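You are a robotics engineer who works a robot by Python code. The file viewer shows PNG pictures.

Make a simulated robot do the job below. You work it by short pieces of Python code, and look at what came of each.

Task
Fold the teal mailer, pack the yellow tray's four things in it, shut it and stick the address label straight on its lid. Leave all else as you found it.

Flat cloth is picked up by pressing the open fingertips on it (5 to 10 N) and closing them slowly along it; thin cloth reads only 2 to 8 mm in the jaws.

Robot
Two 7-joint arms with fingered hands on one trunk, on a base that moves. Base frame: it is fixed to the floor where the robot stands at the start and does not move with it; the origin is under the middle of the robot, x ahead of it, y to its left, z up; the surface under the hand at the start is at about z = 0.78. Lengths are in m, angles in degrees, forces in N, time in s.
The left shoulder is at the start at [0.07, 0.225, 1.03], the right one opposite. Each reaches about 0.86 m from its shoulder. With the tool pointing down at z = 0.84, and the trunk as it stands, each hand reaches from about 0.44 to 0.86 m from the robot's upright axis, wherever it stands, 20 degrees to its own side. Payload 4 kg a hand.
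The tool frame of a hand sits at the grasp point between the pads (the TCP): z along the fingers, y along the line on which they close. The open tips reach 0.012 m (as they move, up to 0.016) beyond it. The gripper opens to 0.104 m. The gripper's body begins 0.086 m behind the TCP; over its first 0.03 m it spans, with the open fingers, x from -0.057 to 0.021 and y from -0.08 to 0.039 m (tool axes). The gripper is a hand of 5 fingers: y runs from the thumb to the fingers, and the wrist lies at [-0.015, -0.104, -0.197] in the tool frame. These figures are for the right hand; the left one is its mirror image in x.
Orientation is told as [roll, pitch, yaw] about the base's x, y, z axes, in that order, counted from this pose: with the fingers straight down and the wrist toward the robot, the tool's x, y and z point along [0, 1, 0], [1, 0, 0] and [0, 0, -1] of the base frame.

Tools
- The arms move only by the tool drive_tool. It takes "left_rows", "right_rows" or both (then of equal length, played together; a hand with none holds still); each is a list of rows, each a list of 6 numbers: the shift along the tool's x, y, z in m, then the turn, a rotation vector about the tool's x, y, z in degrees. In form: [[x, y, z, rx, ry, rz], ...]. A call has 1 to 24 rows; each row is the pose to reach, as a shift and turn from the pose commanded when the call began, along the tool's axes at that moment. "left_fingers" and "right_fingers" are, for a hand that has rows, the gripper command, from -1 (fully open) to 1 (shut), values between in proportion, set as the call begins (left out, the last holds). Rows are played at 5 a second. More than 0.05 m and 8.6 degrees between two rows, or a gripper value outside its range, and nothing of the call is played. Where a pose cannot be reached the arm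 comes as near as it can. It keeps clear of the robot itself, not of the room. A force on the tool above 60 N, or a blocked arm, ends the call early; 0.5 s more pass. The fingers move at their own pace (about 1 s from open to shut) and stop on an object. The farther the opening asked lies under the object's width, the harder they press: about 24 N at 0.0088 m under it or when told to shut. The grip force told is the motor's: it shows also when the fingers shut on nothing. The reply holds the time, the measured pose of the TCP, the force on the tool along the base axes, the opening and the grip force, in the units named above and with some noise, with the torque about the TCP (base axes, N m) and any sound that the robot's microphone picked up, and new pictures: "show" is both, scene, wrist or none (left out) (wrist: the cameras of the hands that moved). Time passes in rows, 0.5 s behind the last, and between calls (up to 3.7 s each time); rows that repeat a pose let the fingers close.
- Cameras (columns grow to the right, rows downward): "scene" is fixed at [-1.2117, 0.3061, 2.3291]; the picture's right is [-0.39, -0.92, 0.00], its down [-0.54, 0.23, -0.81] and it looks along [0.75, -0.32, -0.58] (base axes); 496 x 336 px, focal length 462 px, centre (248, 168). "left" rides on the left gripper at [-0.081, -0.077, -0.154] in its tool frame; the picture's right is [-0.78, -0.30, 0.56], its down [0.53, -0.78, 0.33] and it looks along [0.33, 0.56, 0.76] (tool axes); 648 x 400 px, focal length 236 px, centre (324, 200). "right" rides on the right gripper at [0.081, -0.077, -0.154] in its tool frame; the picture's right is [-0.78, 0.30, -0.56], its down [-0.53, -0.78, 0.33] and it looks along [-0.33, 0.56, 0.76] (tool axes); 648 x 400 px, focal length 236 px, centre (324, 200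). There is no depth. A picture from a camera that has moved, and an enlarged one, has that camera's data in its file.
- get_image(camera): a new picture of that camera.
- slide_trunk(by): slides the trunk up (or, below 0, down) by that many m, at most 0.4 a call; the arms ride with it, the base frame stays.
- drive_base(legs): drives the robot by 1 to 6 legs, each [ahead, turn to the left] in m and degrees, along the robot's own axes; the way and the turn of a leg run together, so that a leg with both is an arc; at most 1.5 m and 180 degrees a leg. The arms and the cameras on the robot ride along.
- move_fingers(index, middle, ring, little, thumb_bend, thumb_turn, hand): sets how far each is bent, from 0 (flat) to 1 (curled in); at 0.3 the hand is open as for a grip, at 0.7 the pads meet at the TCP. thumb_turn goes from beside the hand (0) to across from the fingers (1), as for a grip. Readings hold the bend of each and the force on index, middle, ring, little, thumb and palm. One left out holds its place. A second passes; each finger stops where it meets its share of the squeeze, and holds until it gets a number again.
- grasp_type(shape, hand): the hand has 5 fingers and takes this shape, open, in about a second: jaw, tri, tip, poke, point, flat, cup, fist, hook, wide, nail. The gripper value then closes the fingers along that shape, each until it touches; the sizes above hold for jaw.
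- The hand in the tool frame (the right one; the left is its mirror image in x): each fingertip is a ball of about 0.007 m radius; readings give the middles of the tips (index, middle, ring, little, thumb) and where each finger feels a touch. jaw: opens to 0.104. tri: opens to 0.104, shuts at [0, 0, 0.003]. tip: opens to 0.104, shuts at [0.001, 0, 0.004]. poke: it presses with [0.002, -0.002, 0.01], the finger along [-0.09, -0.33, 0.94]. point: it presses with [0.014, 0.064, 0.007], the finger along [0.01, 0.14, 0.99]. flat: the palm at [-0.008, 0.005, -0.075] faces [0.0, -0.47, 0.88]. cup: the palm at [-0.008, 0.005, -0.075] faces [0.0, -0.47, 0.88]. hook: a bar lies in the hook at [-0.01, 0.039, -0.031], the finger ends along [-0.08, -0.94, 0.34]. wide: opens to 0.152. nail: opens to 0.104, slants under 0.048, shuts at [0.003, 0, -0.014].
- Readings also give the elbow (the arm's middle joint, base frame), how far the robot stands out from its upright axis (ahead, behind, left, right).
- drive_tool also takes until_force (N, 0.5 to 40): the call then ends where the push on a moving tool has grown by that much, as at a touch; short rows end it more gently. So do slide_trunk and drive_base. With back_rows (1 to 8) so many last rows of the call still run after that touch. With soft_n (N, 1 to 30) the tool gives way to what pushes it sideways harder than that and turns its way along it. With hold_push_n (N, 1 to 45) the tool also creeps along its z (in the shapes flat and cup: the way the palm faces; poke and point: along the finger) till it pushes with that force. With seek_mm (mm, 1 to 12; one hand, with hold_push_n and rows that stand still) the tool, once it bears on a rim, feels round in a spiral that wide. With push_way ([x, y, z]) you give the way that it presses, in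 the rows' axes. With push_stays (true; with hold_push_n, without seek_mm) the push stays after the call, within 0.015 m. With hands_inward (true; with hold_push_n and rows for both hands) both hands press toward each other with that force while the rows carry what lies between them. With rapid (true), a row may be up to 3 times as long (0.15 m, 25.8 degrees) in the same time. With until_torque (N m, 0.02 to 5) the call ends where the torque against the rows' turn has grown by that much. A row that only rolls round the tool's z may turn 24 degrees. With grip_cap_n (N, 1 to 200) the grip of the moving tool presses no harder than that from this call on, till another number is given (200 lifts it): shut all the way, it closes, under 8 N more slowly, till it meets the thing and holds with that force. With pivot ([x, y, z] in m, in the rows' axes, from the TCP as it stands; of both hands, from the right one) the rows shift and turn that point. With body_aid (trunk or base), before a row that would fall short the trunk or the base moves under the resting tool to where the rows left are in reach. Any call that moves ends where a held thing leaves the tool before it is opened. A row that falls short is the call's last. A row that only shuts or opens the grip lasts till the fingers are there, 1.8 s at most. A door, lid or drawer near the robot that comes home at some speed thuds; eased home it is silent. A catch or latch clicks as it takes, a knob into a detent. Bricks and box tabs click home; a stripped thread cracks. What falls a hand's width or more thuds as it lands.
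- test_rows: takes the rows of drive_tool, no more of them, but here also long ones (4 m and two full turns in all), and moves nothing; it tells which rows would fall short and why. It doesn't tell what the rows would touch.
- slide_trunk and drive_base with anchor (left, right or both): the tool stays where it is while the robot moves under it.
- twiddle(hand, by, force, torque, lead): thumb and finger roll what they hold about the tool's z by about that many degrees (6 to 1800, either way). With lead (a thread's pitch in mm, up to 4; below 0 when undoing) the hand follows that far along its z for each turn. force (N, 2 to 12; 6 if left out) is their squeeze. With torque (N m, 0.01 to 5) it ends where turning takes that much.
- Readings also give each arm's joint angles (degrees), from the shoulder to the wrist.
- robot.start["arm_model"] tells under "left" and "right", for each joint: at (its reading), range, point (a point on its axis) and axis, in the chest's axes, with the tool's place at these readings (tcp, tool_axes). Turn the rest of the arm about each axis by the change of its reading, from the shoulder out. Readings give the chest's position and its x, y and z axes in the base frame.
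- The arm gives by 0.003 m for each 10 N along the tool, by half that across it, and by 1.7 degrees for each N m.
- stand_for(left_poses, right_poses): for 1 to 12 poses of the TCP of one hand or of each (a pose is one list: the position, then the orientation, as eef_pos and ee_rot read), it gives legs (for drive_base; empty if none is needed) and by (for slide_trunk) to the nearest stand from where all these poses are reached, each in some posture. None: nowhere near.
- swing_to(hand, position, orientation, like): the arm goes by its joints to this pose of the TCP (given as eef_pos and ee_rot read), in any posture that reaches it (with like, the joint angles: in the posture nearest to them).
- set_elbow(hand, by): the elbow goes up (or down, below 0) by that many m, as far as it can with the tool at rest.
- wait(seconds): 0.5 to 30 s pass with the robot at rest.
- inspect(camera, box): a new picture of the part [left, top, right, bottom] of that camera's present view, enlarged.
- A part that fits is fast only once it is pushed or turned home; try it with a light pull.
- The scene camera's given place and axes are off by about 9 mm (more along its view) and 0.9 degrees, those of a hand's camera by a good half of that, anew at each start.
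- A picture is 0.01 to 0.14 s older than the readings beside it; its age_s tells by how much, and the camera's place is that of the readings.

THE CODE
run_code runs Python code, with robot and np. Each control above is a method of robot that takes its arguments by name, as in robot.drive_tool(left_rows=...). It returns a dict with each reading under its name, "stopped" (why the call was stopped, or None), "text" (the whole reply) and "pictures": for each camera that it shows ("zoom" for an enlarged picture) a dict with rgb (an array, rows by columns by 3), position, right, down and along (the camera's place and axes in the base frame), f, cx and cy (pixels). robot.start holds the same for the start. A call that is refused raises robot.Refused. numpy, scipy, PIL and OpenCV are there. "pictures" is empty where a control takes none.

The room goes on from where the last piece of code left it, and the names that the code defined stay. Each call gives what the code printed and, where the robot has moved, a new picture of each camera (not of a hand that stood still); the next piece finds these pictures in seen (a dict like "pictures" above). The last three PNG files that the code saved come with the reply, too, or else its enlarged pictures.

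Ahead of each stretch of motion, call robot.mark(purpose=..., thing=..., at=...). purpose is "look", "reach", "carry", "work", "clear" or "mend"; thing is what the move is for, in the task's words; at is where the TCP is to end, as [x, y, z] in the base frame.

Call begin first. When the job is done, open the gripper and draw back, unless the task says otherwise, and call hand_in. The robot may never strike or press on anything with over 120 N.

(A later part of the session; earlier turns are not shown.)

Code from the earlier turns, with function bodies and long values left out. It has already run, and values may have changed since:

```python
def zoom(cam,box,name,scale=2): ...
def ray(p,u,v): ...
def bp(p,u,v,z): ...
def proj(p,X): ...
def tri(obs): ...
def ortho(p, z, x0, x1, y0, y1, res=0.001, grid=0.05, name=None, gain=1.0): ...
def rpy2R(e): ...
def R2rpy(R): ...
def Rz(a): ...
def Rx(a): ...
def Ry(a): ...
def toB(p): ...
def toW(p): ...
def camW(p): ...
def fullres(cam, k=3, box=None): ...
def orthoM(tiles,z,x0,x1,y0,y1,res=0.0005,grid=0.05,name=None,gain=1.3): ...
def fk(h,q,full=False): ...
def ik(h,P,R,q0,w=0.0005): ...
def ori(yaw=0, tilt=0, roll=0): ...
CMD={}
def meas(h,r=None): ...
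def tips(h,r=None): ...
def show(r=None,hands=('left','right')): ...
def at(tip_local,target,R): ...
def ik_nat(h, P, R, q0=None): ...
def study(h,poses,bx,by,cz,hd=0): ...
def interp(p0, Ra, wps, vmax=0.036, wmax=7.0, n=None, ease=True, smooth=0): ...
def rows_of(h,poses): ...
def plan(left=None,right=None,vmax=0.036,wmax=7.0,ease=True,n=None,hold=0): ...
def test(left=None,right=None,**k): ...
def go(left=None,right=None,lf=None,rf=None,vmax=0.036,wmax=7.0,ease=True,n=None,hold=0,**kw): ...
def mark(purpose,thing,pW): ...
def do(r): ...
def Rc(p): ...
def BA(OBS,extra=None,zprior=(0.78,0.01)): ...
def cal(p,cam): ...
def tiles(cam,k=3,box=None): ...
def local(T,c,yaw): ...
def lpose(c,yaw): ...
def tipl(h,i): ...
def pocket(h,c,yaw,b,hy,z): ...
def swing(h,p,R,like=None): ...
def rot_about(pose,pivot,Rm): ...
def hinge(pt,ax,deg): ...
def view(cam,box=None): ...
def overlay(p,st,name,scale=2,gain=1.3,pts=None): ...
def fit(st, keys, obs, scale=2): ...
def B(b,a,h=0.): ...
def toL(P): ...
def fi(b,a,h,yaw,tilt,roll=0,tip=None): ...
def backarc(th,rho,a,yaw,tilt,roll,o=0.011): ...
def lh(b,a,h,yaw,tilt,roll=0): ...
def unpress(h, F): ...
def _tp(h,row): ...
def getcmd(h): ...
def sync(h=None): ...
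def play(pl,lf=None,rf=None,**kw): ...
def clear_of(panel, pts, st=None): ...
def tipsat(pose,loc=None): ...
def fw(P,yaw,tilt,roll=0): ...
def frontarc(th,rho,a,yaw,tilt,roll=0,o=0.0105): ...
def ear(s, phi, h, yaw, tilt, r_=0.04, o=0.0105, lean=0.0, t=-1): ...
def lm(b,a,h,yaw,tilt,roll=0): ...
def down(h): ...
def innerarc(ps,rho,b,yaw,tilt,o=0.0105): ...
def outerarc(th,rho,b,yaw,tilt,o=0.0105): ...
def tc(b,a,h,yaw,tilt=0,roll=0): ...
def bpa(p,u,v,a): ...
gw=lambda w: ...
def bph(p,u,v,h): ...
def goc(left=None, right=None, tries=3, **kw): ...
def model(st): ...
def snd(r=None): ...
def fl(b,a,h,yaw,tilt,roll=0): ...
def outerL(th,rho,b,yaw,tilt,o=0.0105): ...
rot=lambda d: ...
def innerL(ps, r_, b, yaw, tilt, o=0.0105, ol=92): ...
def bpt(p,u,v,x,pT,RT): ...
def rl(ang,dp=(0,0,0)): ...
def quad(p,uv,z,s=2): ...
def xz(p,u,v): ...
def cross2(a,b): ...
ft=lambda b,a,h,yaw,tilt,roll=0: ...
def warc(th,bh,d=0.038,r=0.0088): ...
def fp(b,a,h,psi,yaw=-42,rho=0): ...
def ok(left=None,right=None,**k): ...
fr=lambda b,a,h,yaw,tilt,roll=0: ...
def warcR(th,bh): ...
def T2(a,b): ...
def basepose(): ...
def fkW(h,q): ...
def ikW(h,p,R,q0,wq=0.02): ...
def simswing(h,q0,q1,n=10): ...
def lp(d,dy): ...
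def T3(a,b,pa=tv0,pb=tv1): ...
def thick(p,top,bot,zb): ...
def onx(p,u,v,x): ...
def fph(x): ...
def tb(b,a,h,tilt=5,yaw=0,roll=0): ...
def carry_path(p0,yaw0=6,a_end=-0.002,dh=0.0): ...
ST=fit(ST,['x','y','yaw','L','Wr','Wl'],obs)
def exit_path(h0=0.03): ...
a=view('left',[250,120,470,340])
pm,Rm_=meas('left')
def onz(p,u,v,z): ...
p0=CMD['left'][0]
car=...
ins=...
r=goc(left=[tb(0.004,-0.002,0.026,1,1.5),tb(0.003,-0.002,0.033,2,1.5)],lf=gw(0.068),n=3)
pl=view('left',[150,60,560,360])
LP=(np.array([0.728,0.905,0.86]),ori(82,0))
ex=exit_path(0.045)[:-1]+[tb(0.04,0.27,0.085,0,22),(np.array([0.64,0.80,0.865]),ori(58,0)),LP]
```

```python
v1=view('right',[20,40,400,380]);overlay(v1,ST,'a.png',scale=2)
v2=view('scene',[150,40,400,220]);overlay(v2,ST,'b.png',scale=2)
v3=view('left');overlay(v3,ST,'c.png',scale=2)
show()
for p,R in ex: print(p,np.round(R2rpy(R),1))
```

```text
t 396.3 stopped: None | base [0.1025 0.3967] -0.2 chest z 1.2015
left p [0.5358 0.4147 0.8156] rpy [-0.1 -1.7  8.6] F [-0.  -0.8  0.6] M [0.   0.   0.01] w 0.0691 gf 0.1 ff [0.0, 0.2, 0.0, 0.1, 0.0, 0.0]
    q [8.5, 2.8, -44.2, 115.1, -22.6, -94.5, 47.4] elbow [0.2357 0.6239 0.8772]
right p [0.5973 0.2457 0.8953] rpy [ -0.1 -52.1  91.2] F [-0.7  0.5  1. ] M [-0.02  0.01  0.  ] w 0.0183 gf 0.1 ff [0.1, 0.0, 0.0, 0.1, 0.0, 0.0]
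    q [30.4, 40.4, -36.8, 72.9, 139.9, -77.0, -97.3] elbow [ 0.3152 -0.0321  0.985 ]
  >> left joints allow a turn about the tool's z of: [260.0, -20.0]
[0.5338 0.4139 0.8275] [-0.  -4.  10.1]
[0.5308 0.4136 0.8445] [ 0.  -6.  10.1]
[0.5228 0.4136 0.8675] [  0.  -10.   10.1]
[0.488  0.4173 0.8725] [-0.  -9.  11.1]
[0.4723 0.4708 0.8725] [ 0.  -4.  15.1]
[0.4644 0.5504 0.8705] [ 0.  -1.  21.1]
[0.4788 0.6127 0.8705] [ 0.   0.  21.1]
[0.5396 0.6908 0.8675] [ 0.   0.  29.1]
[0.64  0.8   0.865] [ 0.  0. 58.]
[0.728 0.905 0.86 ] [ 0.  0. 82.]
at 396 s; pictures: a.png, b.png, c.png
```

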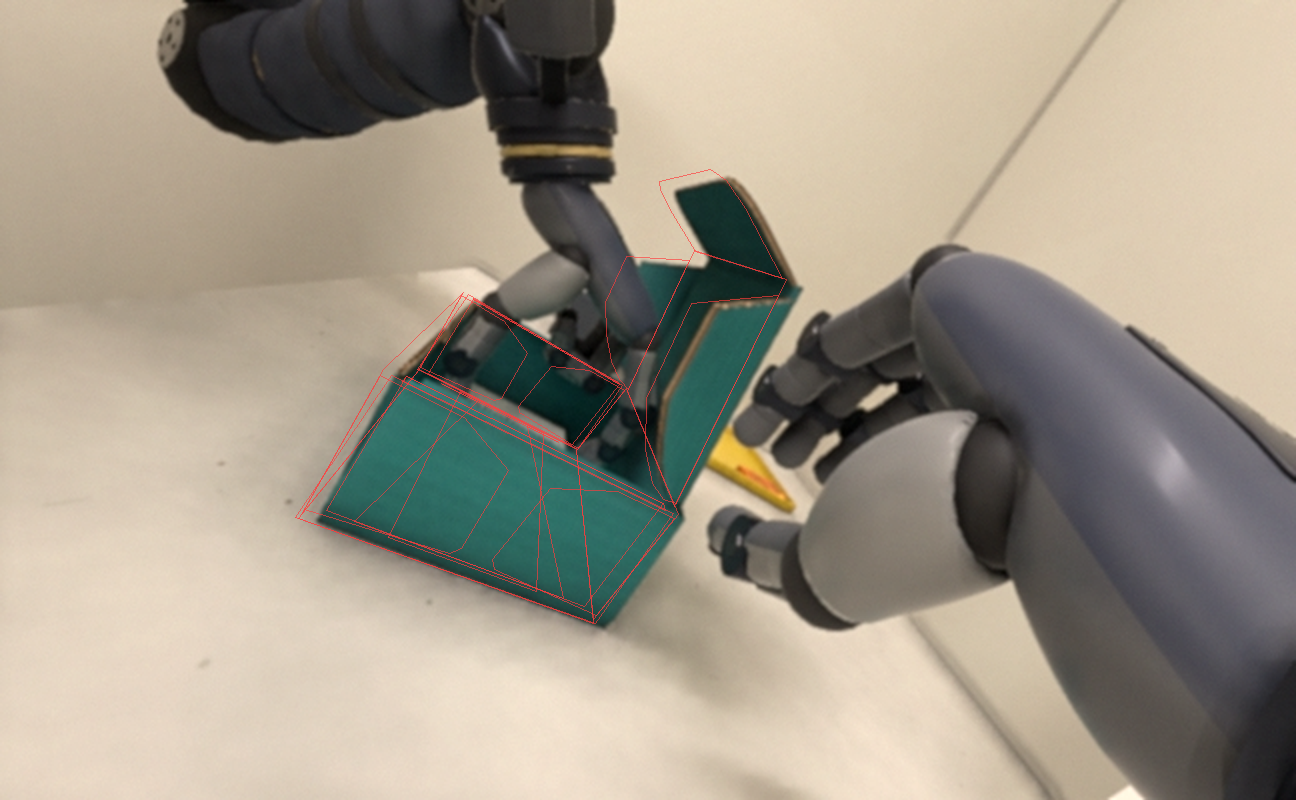

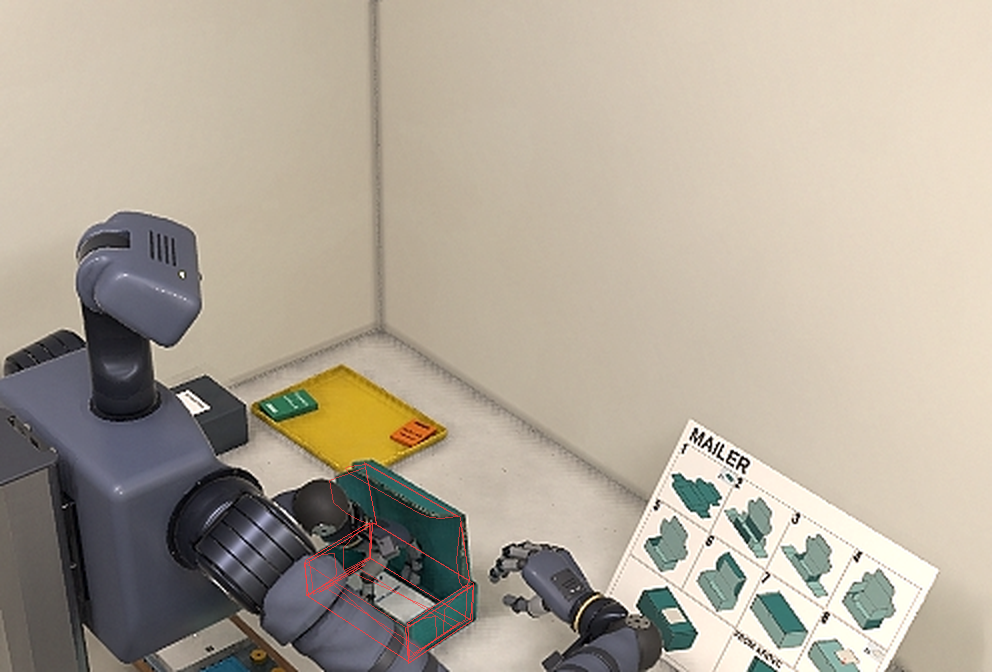

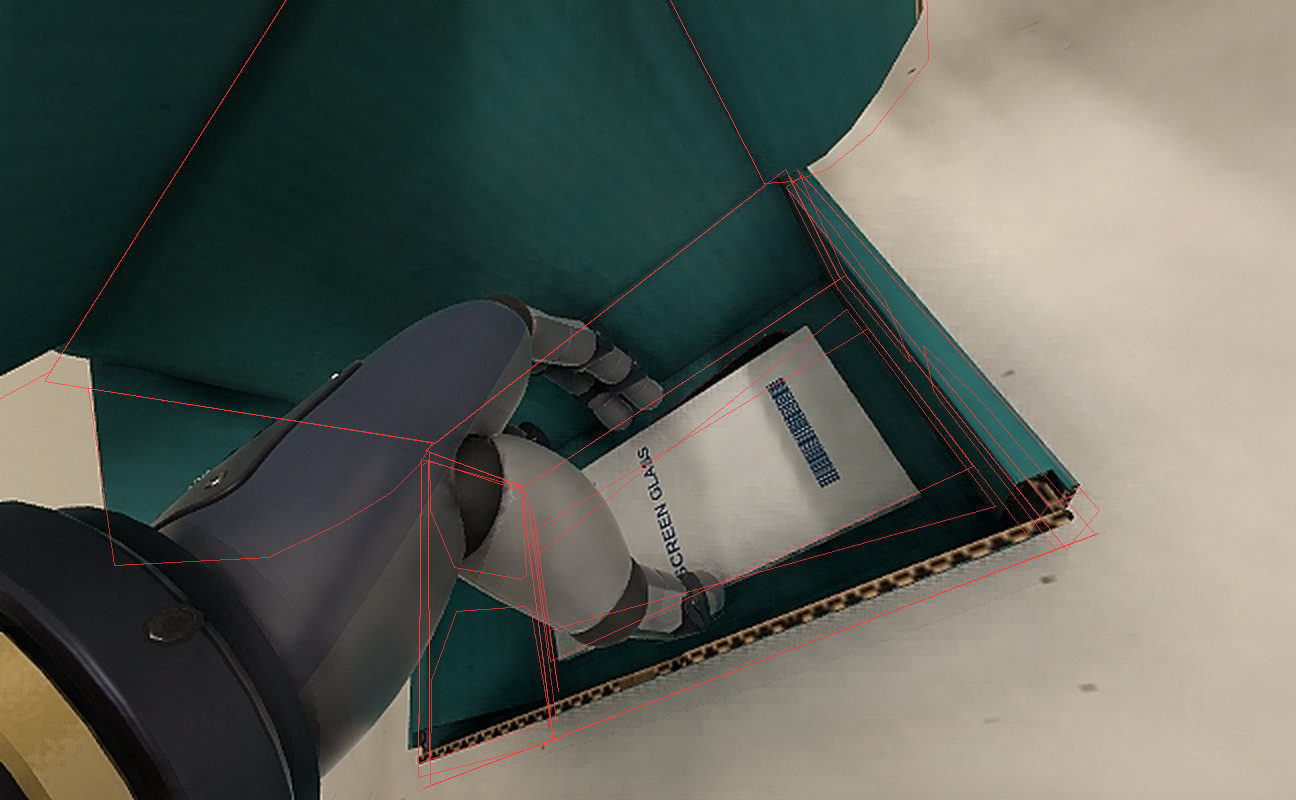

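```python
P,T=model(ST)
for n,poly in P.items():
    print(n,[tuple(np.round(proj(v1,x)*2).astype(int)) for x in poly])
print()
for n,poly in P.items():
    print(n,[tuple(np.round(proj(v3,x)*2).astype(int)) for x in poly])
```

```text
base [(np.int64(298), np.int64(518)), (np.int64(419), np.int64(370)), (np.int64(576), np.int64(449)), (np.int64(594), np.int64(623))]
F [(np.int64(301), np.int64(515)), (np.int64(383), np.int64(370)), (np.int64(463), np.int64(293)), (np.int64(418), np.int64(371))]
Fl [(np.int64(420), np.int64(368)), (np.int64(461), np.int64(296)), (np.int64(504), np.int64(321)), (np.int64(528), np.int64(353)), (np.int64(502), np.int64(398)), (np.int64(495), np.int64(400))]
Fr [(np.int64(304), np.int64(509)), (np.int64(380), np.int64(376)), (np.int64(464), np.int64(417)), (np.int64(508), np.int64(470)), (np.int64(462), np.int64(549)), (np.int64(449), np.int64(553))]
B [(np.int64(593), np.int64(620)), (np.int64(678), np.int64(515)), (np.int64(627), np.int64(389)), (np.int64(576), np.int64(450))]
Bl [(np.int64(578), np.int64(448)), (np.int64(625), np.int64(391)), (np.int64(590), np.int64(371)), (np.int64(551), np.int64(366)), (np.int64(519), np.int64(406)), (np.int64(520), np.int64(413))]
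Br [(np.int64(597), np.int64(616)), (np.int64(675), np.int64(519)), (np.int64(617), np.int64(491)), (np.int64(550), np.int64(488)), (np.int64(493), np.int64(559)), (np.int64(495), np.int64(569))]
Ol [(np.int64(418), np.int64(369)), (np.int64(468), np.int64(295)), (np.int64(622), np.int64(385)), (np.int64(577), np.int64(450))]
Sl [(np.int64(474), np.int64(298)), (np.int64(473), np.int64(299)), (np.int64(619), np.int64(385)), (np.int64(618), np.int64(383))]
Il [(np.int64(473), np.int64(299)), (np.int64(428), np.int64(373)), (np.int64(572), np.int64(446)), (np.int64(619), np.int64(385))]
Or [(np.int64(295), np.int64(517)), (np.int64(391), np.int64(376)), (np.int64(673), np.int64(514)), (np.int64(595), np.int64(624))]
Sr [(np.int64(403), np.int64(381)), (np.int64(407), np.int64(376)), (np.int64(664), np.int64(504)), (np.int64(666), np.int64(510))]
Ir [(np.int64(407), np.int64(376)), (np.int64(326), np.int64(511)), (np.int64(585), np.int64(606)), (np.int64(664), np.int64(504))]
L [(np.int64(675), np.int64(506)), (np.int64(786), np.int64(280)), (np.int64(694), np.int64(251)), (np.int64(628), np.int64(392))]
Wl [(np.int64(629), np.int64(390)), (np.int64(690), np.int64(260)), (np.int64(626), np.int64(256)), (np.int64(605), np.int64(303)), (np.int64(606), np.int64(335)), (np.int64(611), np.int64(362)), (np.int64(619), np.int64(380))]
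Wr [(np.int64(676), np.int64(504)), (np.int64(779), np.int64(296)), (np.int64(692), np.int64(303)), (np.int64(646), np.int64(399)), (np.int64(646), np.int64(449)), (np.int64(652), np.int64(484)), (np.int64(664), np.int64(500))]
T [(np.int64(782), np.int64(279)), (np.int64(745), np.int64(209)), (np.int64(726), np.int64(180)), (np.int64(710), np.int64(169)), (np.int64(660), np.int64(181)), (np.int64(661), np.int64(190)), (np.int64(670), np.int64(208)), (np.int64(696), np.int64(251))]
slots [(np.int64(388), np.int64(537)), (np.int64(537), np.int64(592)), (np.int64(543), np.int64(434)), (np.int64(460), np.int64(392))]
sc [(np.int64(355), np.int64(522)), (np.int64(423), np.int64(547)), (np.int64(510), np.int64(579)), (np.int64(563), np.int64(598)), (np.int64(527), np.int64(427)), (np.int64(559), np.int64(443)), (np.int64(441), np.int64(383)), (np.int64(478), np.int64(402))]

base [(np.int64(1063), np.int64(547)), (np.int64(553), np.int64(739)), (np.int64(521), np.int64(489)), (np.int64(846), np.int64(275))]
F [(np.int64(1054), np.int64(550)), (np.int64(1099), np.int64(533)), (np.int64(424), np.int64(788)), (np.int64(557), np.int64(738))]
Fl [(np.int64(553), np.int64(739)), (np.int64(430), np.int64(786)), (np.int64(431), np.int64(680)), (np.int64(456), np.int64(611)), (np.int64(525), np.int64(607)), (np.int64(532), np.int64(614))]
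Fr [(np.int64(1055), np.int64(550)), (np.int64(1096), np.int64(534)), (np.int64(983), np.int64(403)), (np.int64(923), np.int64(346)), (np.int64(933), np.int64(390)), (np.int64(940), np.int64(402))]
B [(np.int64(841), np.int64(279)), (np.int64(786), np.int64(170)), (np.int64(425), np.int64(451)), (np.int64(524), np.int64(487))]
Bl [(np.int64(521), np.int64(486)), (np.int64(430), np.int64(453)), (np.int64(430), np.int64(511)), (np.int64(454), np.int64(568)), (np.int64(522), np.int64(580)), (np.int64(527), np.int64(574))]
Br [(np.int64(839), np.int64(275)), (np.int64(789), np.int64(175)), (np.int64(833), np.int64(227)), (np.int64(885), np.int64(301)), (np.int64(911), np.int64(362)), (np.int64(907), np.int64(359))]
Ol [(np.int64(553), np.int64(742)), (np.int64(419), np.int64(778)), (np.int64(422), np.int64(460)), (np.int64(521), np.int64(488))]
Sl [(np.int64(419), np.int64(763)), (np.int64(429), np.int64(759)), (np.int64(429), np.int64(461)), (np.int64(422), np.int64(467))]
Il [(np.int64(429), np.int64(759)), (np.int64(556), np.int64(721)), (np.int64(526), np.int64(493)), (np.int64(429), np.int64(461))]
Or [(np.int64(1066), np.int64(550)), (np.int64(1099), np.int64(511)), (np.int64(797), np.int64(170)), (np.int64(845), np.int64(274))]
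Sr [(np.int64(1082), np.int64(492)), (np.int64(1048), np.int64(505)), (np.int64(786), np.int64(188)), (np.int64(802), np.int64(176))]
Ir [(np.int64(1048), np.int64(505)), (np.int64(1027), np.int64(534)), (np.int64(838), np.int64(289)), (np.int64(786), np.int64(188))]
L [(np.int64(766), np.int64(186)), (np.int64(498), np.int64(-336)), (np.int64(45), np.int64(381)), (np.int64(435), np.int64(443))]
Wl [(np.int64(433), np.int64(443)), (np.int64(88), np.int64(388)), (np.int64(115), np.int64(566)), (np.int64(269), np.int64(558)), (np.int64(341), np.int64(524)), (np.int64(391), np.int64(492)), (np.int64(419), np.int64(465))]
Wr [(np.int64(764), np.int64(183)), (np.int64(539), np.int64(-256)), (np.int64(922), np.int64(-216)), (np.int64(928), np.int64(60)), (np.int64(872), np.int64(133)), (np.int64(827), np.int64(169)), (np.int64(792), np.int64(182))]
T [(np.int64(474), np.int64(-298)), (np.int64(353), np.int64(-576)), (np.int64(188), np.int64(-719)), (np.int64(1), np.int64(-517)), (np.int64(-256), np.int64(492)), (np.int64(-215), np.int64(505)), (np.int64(-121), np.int64(465)), (np.int64(51), np.int64(372))]
slots [(np.int64(974), np.int64(467)), (np.int64(868), np.int64(329)), (np.int64(533), np.int64(532)), (np.int64(551), np.int64(661))]
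sc [(np.int64(995), np.int64(506)), (np.int64(942), np.int64(437)), (np.int64(881), np.int64(355)), (np.int64(847), np.int64(310)), (np.int64(539), np.int64(553)), (np.int64(533), np.int64(508)), (np.int64(558), np.int64(692)), (np.int64(550), np.int64(630))]
at 396 s; pictures: none, as the robot has not moved
```

```python
obs=[(v1,'Or',0,317,519),(v1,'Or',3,606,627),(v1,'Or',2,683,517),(v1,'Or',1,406,381),(v1,'L',1,801,288),(v1,'L',2,707,262),(v1,'T',4,675,191),(v1,'Wr',2,714,305),
(v3,'F',1,1073,514),(v3,'F',2,421,763),(v3,'Or',1,1080,489),(v3,'Or',2,808,168),(v3,'Ol',1,409,747),(v3,'L',3,435,440)][:-1]
s2=fit(ST,['x','y','yaw','L','T','Wr'],obs)
overlay(v1,s2,'a.png');overlay(v3,s2,'c.png')
```

```text
{'x': 0.5395, 'y': 0.4183, 'tilt': 0, 'B': 85.7, 'L': 11.8, 'yaw': 6.0, 'roll': 0, 'Or': 90, 'Br': 90, 'Wr': 54.2, 'F': 86.1, 'Fr': 90, 'Sr': 88, 'Ir': 92, 'Fl': 90, 'Bl': 90, 'Ol': 90, 'Sl': 88, 'Il': 92, 'Wl': 44.9, 'T': 59.7} res [ -7.9   1.4  -2.5   2.   -1.9   2.2  -2.2   0.1   1.4   2.2   1.   -1.8   0.4   0.7  -2.8   4.9   1.8   0.1   1.2  -3.9  -3.8   3.4 -12.4  -7.4   8.5   2.2]
at 396 s; pictures: a.png, c.png
```

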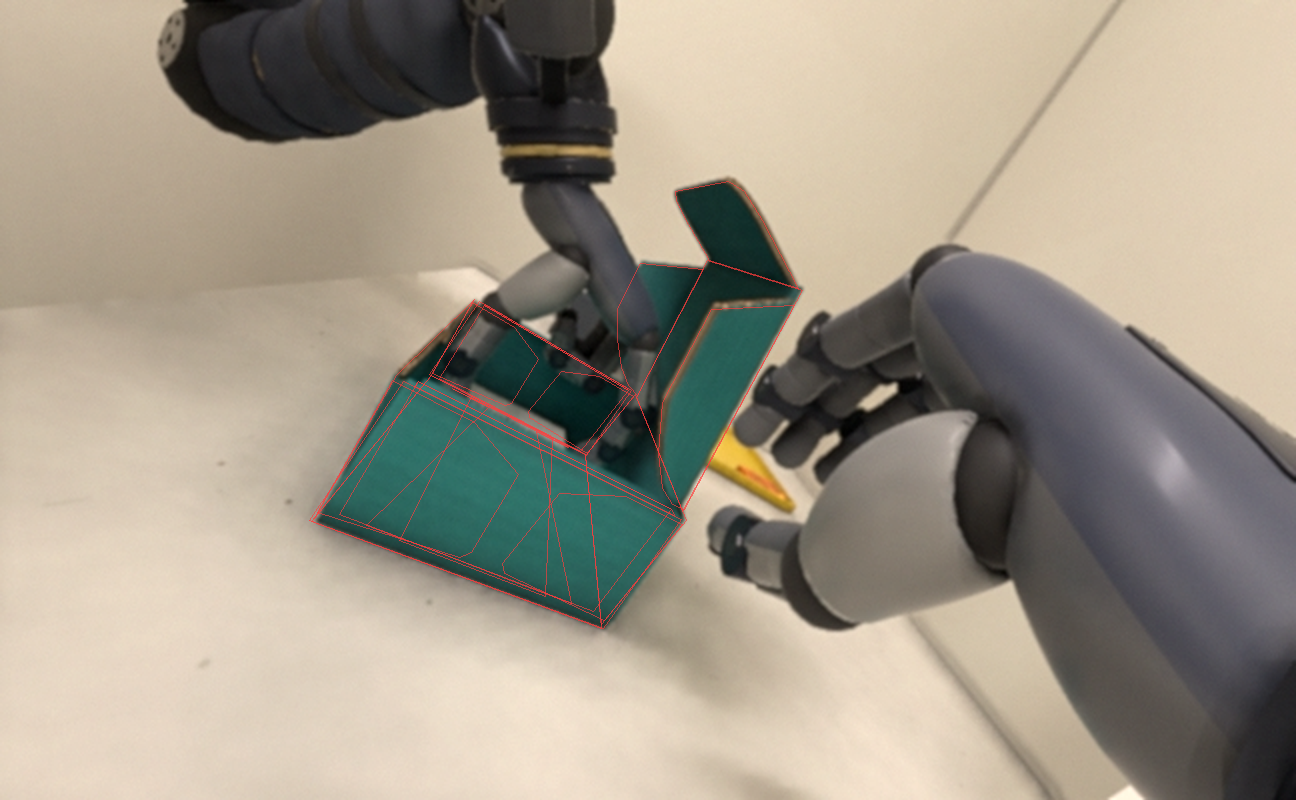

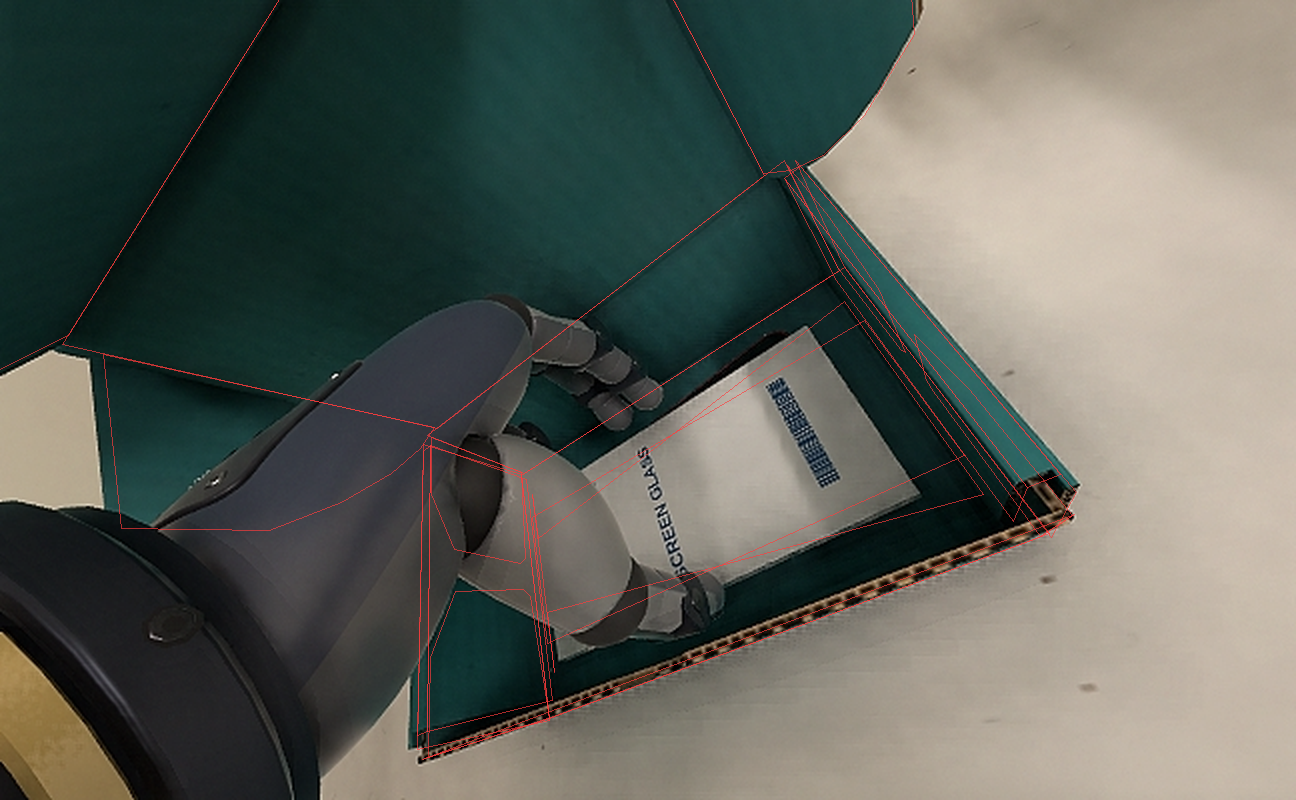

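```python
ST.update(s2)
sync()
LP=(np.array([0.728,0.905,0.86]),ori(82,0))
ex=exit_path(0.045)[:-1]+[tb(0.035,0.27,0.085,0,22),(np.array([0.64,0.80,0.865]),ori(58,0)),LP]
if ok(left=ex,n=24):
    mark('reach','green lead box in the yellow tray',LP[0])
    r=goc(left=ex,n=24);show(r,('left',))
```

```text
every row is in reach
t 401.6 stopped: None | base [0.1025 0.3967] -0.2 chest z 1.2013
left p [0.7286 0.9052 0.86  ] rpy [ 0.1  0.  82. ] F [0.3 0.7 0.1] M [0.05 0.03 0.01] w 0.0692 gf 0.0 ff [0.0, 0.0, 0.0, 0.0, 0.0, 0.1]
    q [43.9, 21.5, -0.1, 59.8, -18.8, -91.3, 65.9] elbow [0.4024 0.7398 0.9918]
  >> left joints allow a turn about the tool's z of: [130.0, -30.0]
at 402 s; pictures: scene, left
```

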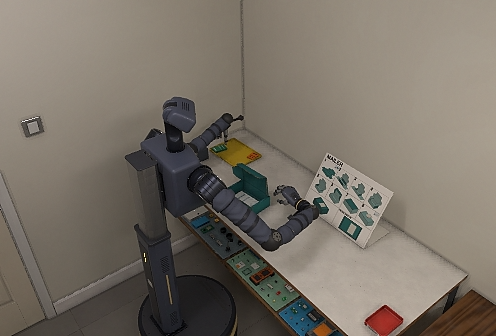

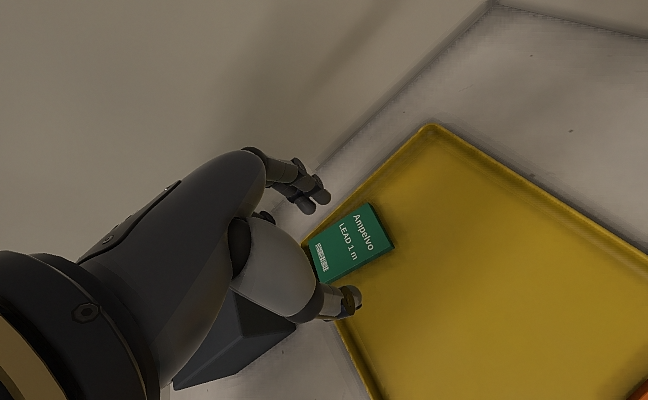

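```python
vl=view('left',[270,130,450,310]);overlay(vl,None,'a.png',scale=2,gain=1.8)
print(vl['rgb'].shape)
tl=tiles('left',3)
orthoM(tl,0.796,0.66,0.80,0.86,1.0,res=0.00016,grid=0.01,name='b.png',gain=1.8)
vr=view('right',[20,40,400,380]);overlay(vr,ST,'c.png')
print(tips('left'))
```

```text
(400, 648, 3)
[[0.7424 0.9446 0.856 ]
 [0.7267 0.9475 0.856 ]
 [0.7026 0.9014 0.9147]
 [0.6921 0.9022 0.9224]
 [0.7225 0.8622 0.8578]]
at 402 s; pictures: a.png, b.png, c.png
```

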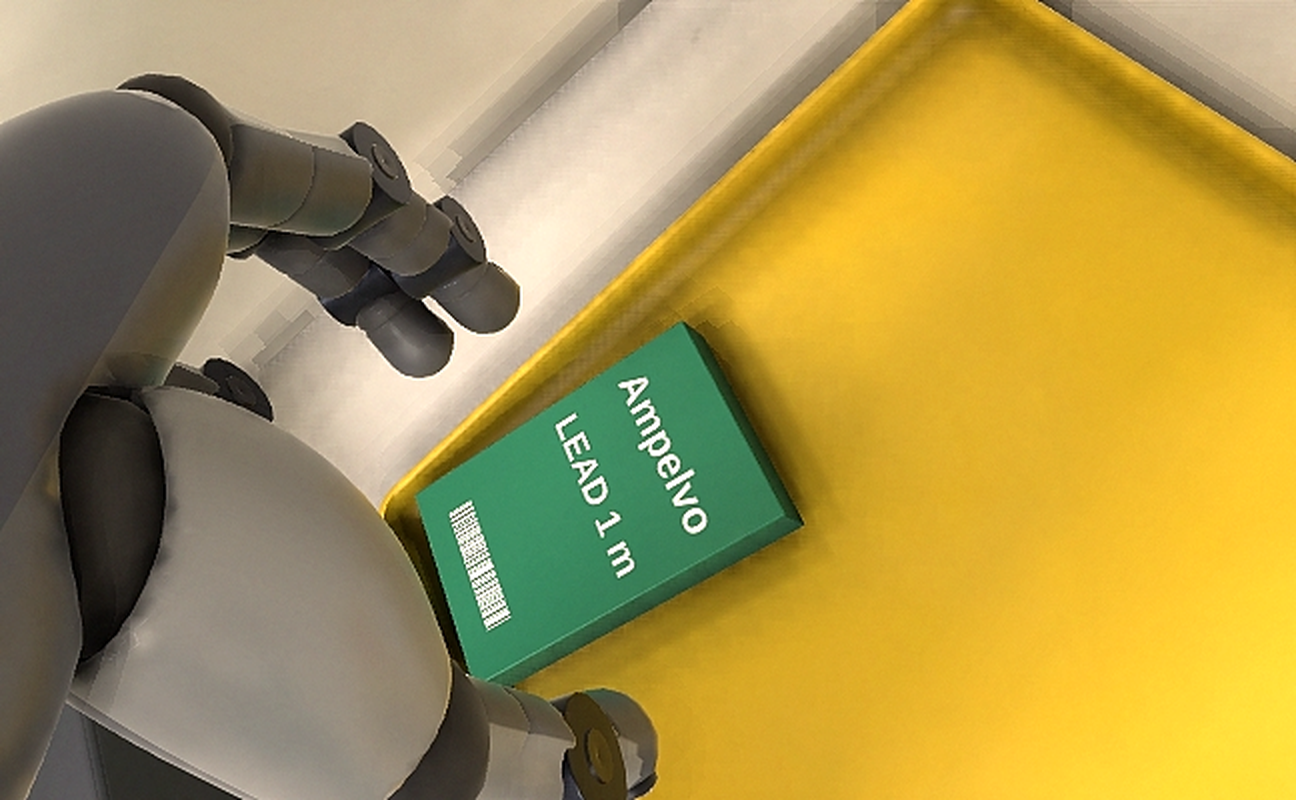

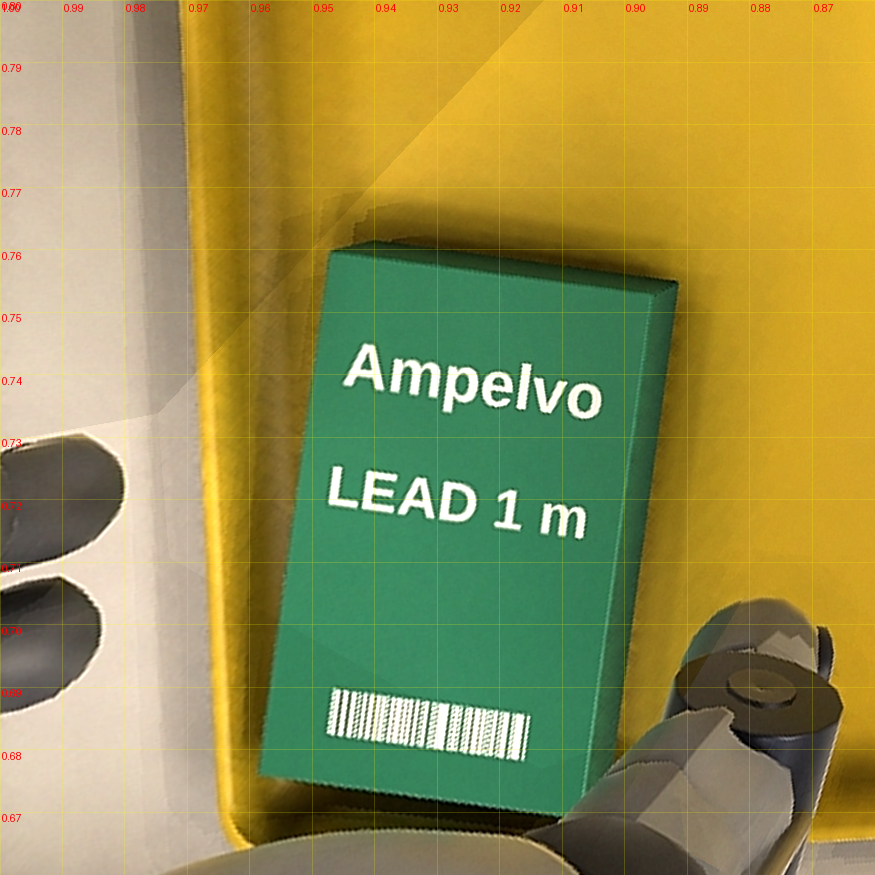

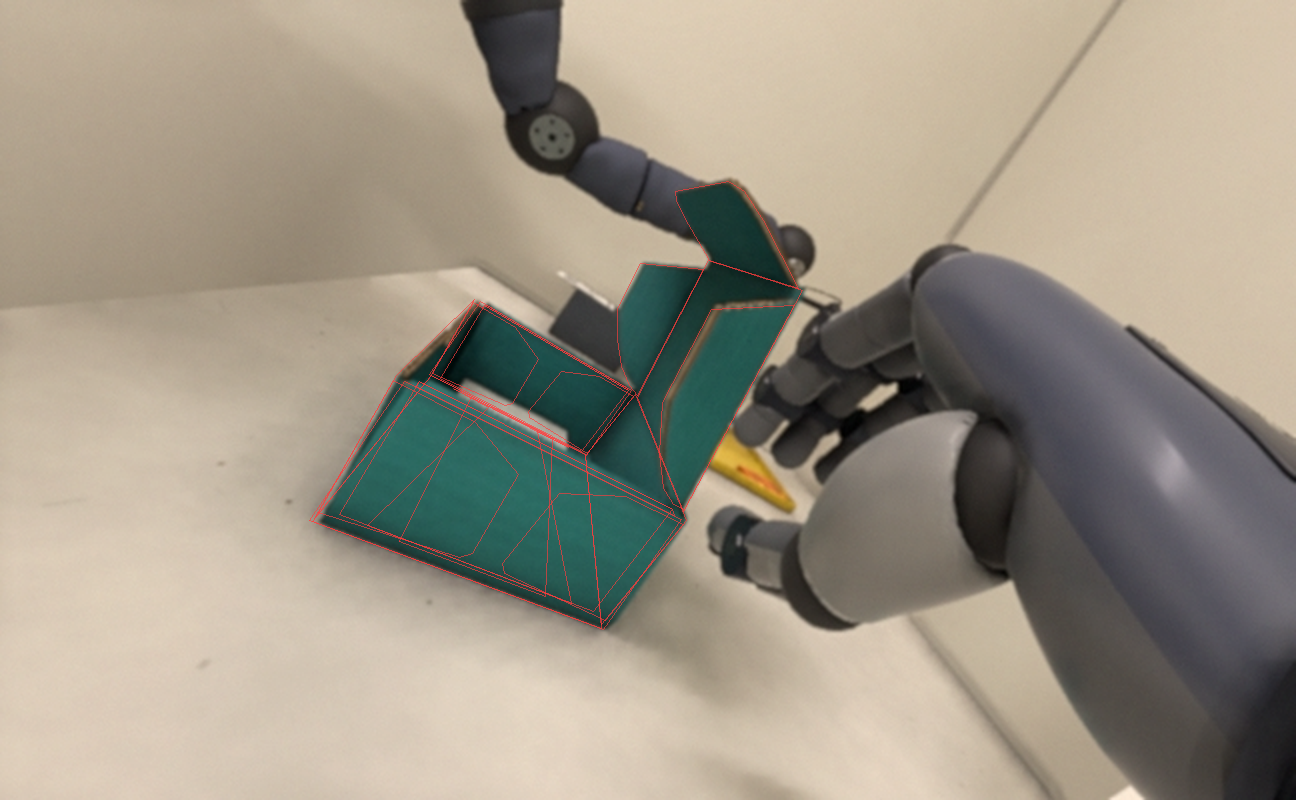

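```python
G=(np.array([0.740,0.9224,0.8125]),ori(89,1.8))
if ok(left=[G]):
    mark('reach','green lead box in the yellow tray',[0.740,0.9224,0.796])
    r=go(left=[G],lf=gw(0.060),n=6);show(r,('left',))
print(tips('left'))
vl=view('left',[270,130,450,310]);overlay(vl,None,'a.png',scale=2,gain=1.8,pts=list(tips('left')))
tl=tiles('left',3)
orthoM(tl,0.796,0.66,0.80,0.86,1.0,res=0.00016,grid=0.01,name='b.png',gain=1.8)
```

```text
every row is in reach
t 403.1 stopped: None | base [0.1025 0.3967] -0.2 chest z 1.2013
left p [0.7405 0.9225 0.8122] rpy [-0.1 -1.5 88.7] F [ 0.7  0.3 -0.6] M [ 0.02 -0.01  0.  ] w 0.0606 gf 0.0 ff [0.0, 0.0, 0.0, 0.0, 0.0, 0.1]
    q [49.5, 20.1, -1.3, 41.0, -23.4, -82.1, 76.8] elbow [0.4236 0.733  1.0147]
  >> left joints allow a turn about the tool's z of: [120.0, -10.0]
[[0.7493 0.959  0.8095]
 [0.7331 0.9597 0.8091]
 [0.7154 0.914  0.8677]
 [0.7043 0.9136 0.8742]
 [0.7397 0.8847 0.8083]]
at 403 s; pictures: scene, left, a.png, b.png
```

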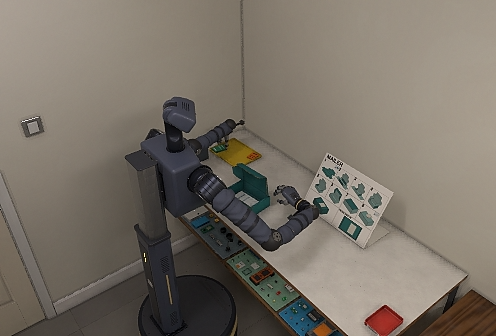

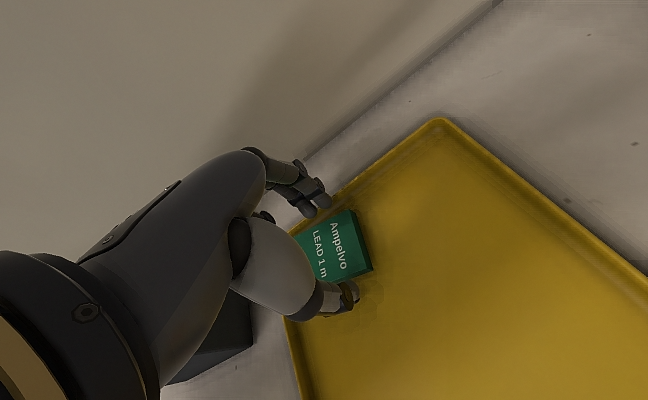

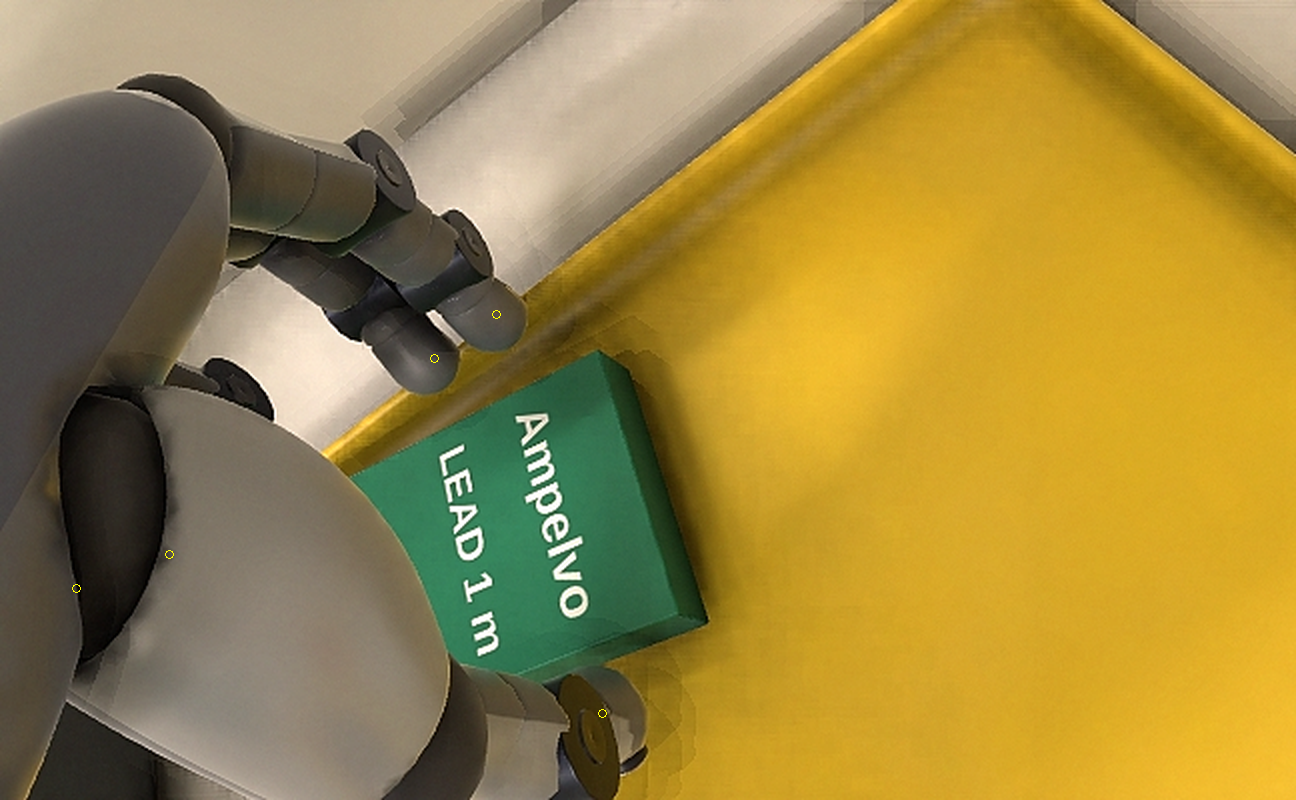

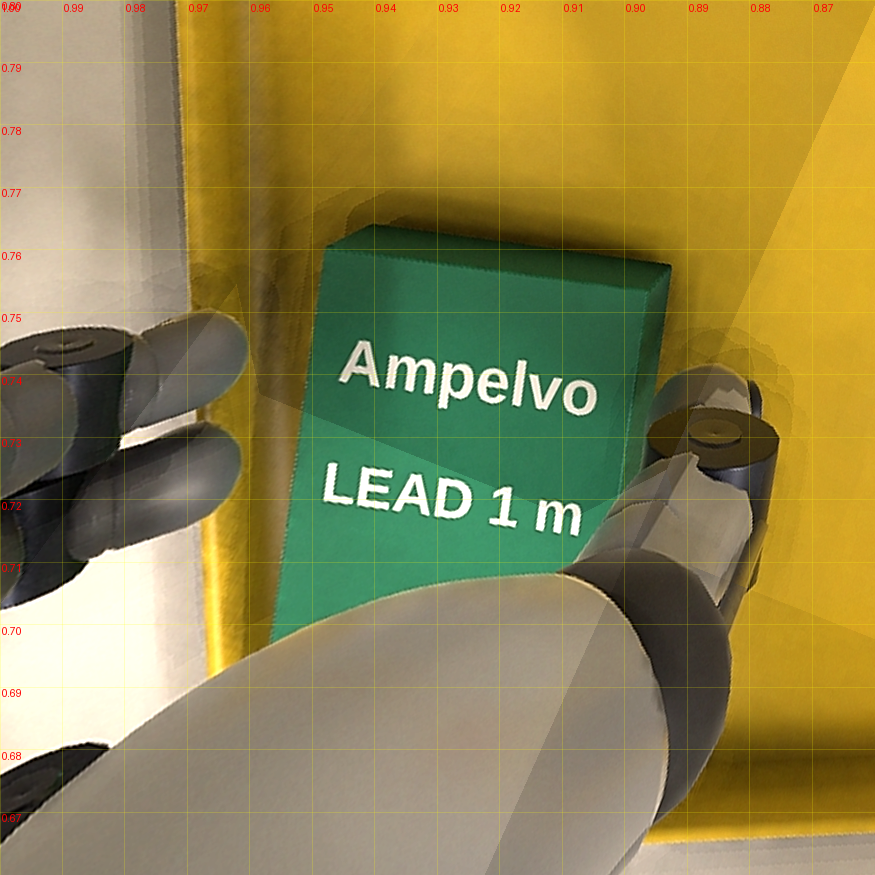

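```python
Rg=ori(89,1.8);x0,y0=0.740,0.9218
w=[(np.array([x0,y0-d,z]),Rg) for d,z in [(0,0.8055),(0.002,0.803),(0.004,0.800),(0.005,0.7935)]]
if ok(left=w):
    r=go(left=w,n=9,ease=False,until_force=2.0);show(r,('left',))
print(tips('left'))
vl=view('left',[270,130,450,310]);overlay(vl,None,'a.png',scale=2,gain=1.8,pts=list(tips('left')))
```

```text
every row is in reach
t 405.5 stopped: stopped in row 9 (left hand): the force on the tool changed by as much as was asked; the commanded pose now lies on the row's line, as far along as the tool got | base [0.1025 0.3967] -0.2 chest z 1.2013
left p [0.7407 0.916  0.7959] rpy [-0.1 -1.5 88.7] F [-0.2  0.8  0.2] M [-0.03  0.02 -0.02] w 0.0603 gf 0.1 ff [0.1, 0.4, 0.0, 0.0, 0.5, 0.0]
    q [49.5, 19.3, -1.6, 38.5, -23.9, -80.1, 78.5] elbow [0.4254 0.731  1.0145]
  >> left_touch: [-, [0.0096, 0.0437, 0.0029], -, -, [-0.0044, -0.0427, 0.0113]]
  >> left joints allow a turn about the tool's z of: [120.0, -10.0]
  >> stopped in row 9 (left hand): the force on the tool changed by as much as was asked; the commanded pose now lies on the row's line, as far along as the tool got
[[0.7496 0.9525 0.7932]
 [0.7319 0.9532 0.7924]
 [0.7156 0.9075 0.8514]
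 [0.7046 0.9071 0.8579]
 [0.74   0.8782 0.792 ]]
at 405 s; pictures: scene, left, a.png
```

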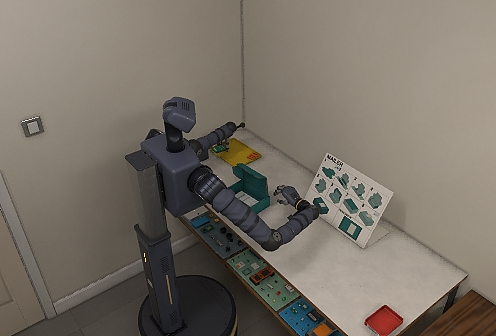

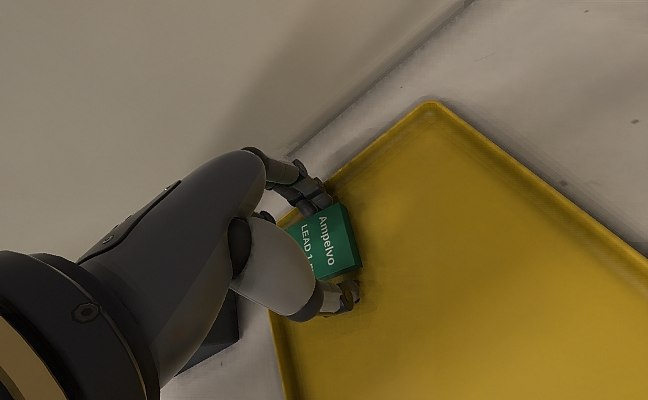

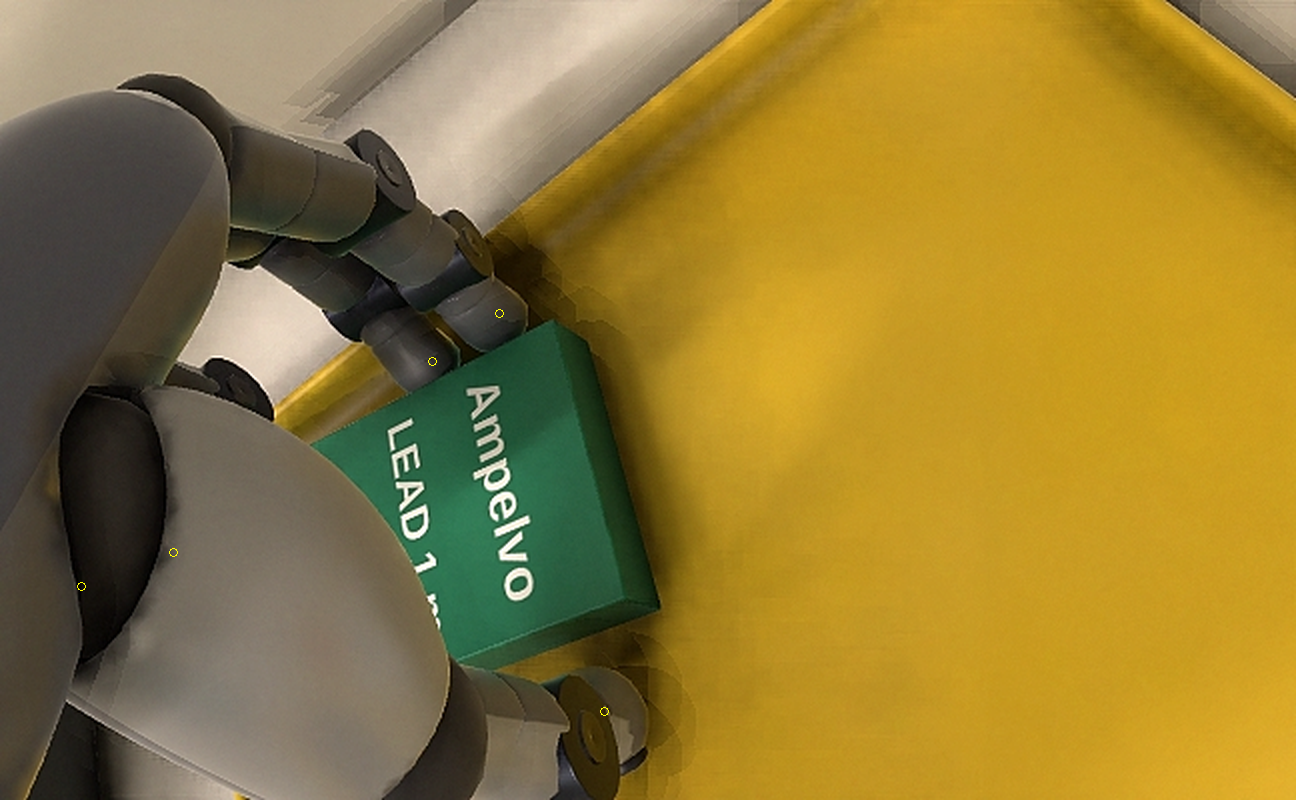

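```python
sync()
p,R=CMD['left']
w=[(np.array([p[0],0.9145,0.7966]),Rg)]
r=go(left=w,n=1,hold=7,ease=False,lf=1.0,grip_cap_n=12);show(r,('left',))
print(np.array(r['left_fingertips']))
vl=view('left',[270,130,450,310]);overlay(vl,None,'a.png',scale=2,gain=1.8,pts=list(tips('left')))
```

```text
t 407.5 stopped: None | base [0.1025 0.3967] -0.2 chest z 1.2013
left p [0.7411 0.9143 0.7965] rpy [-0.1 -1.5 88.7] F [1.  0.6 0.7] M [ 0.01 -0.03  0.  ] w 0.0468 gf 11.9 ff [6.0, 5.7, 0.0, 0.1, 11.8, 0.0]
    q [49.1, 19.2, -1.6, 39.2, -23.9, -80.5, 78.5] elbow [0.4218 0.7267 1.0088]
  >> left_mean force: [0.1, 0.02, 0.3]
  >> left_touch: [[-0.008, 0.0233, 0.0034], [0.0087, 0.0246, 0.0044], -, -, [-0.0006, -0.0294, 0.0024]]
  >> right_mean force: [-0.08, 0.1, 0.17]
  >> left joints allow a turn about the tool's z of: [120.0, -10.0]
[[-0.008   0.0285  0.0048]
 [ 0.0087  0.0301  0.0046]
 [ 0.0248 -0.0054 -0.0638]
 [ 0.0361 -0.0068 -0.0687]
 [ 0.0001 -0.0329  0.0029]]
at 407 s; pictures: scene, left, a.png
```

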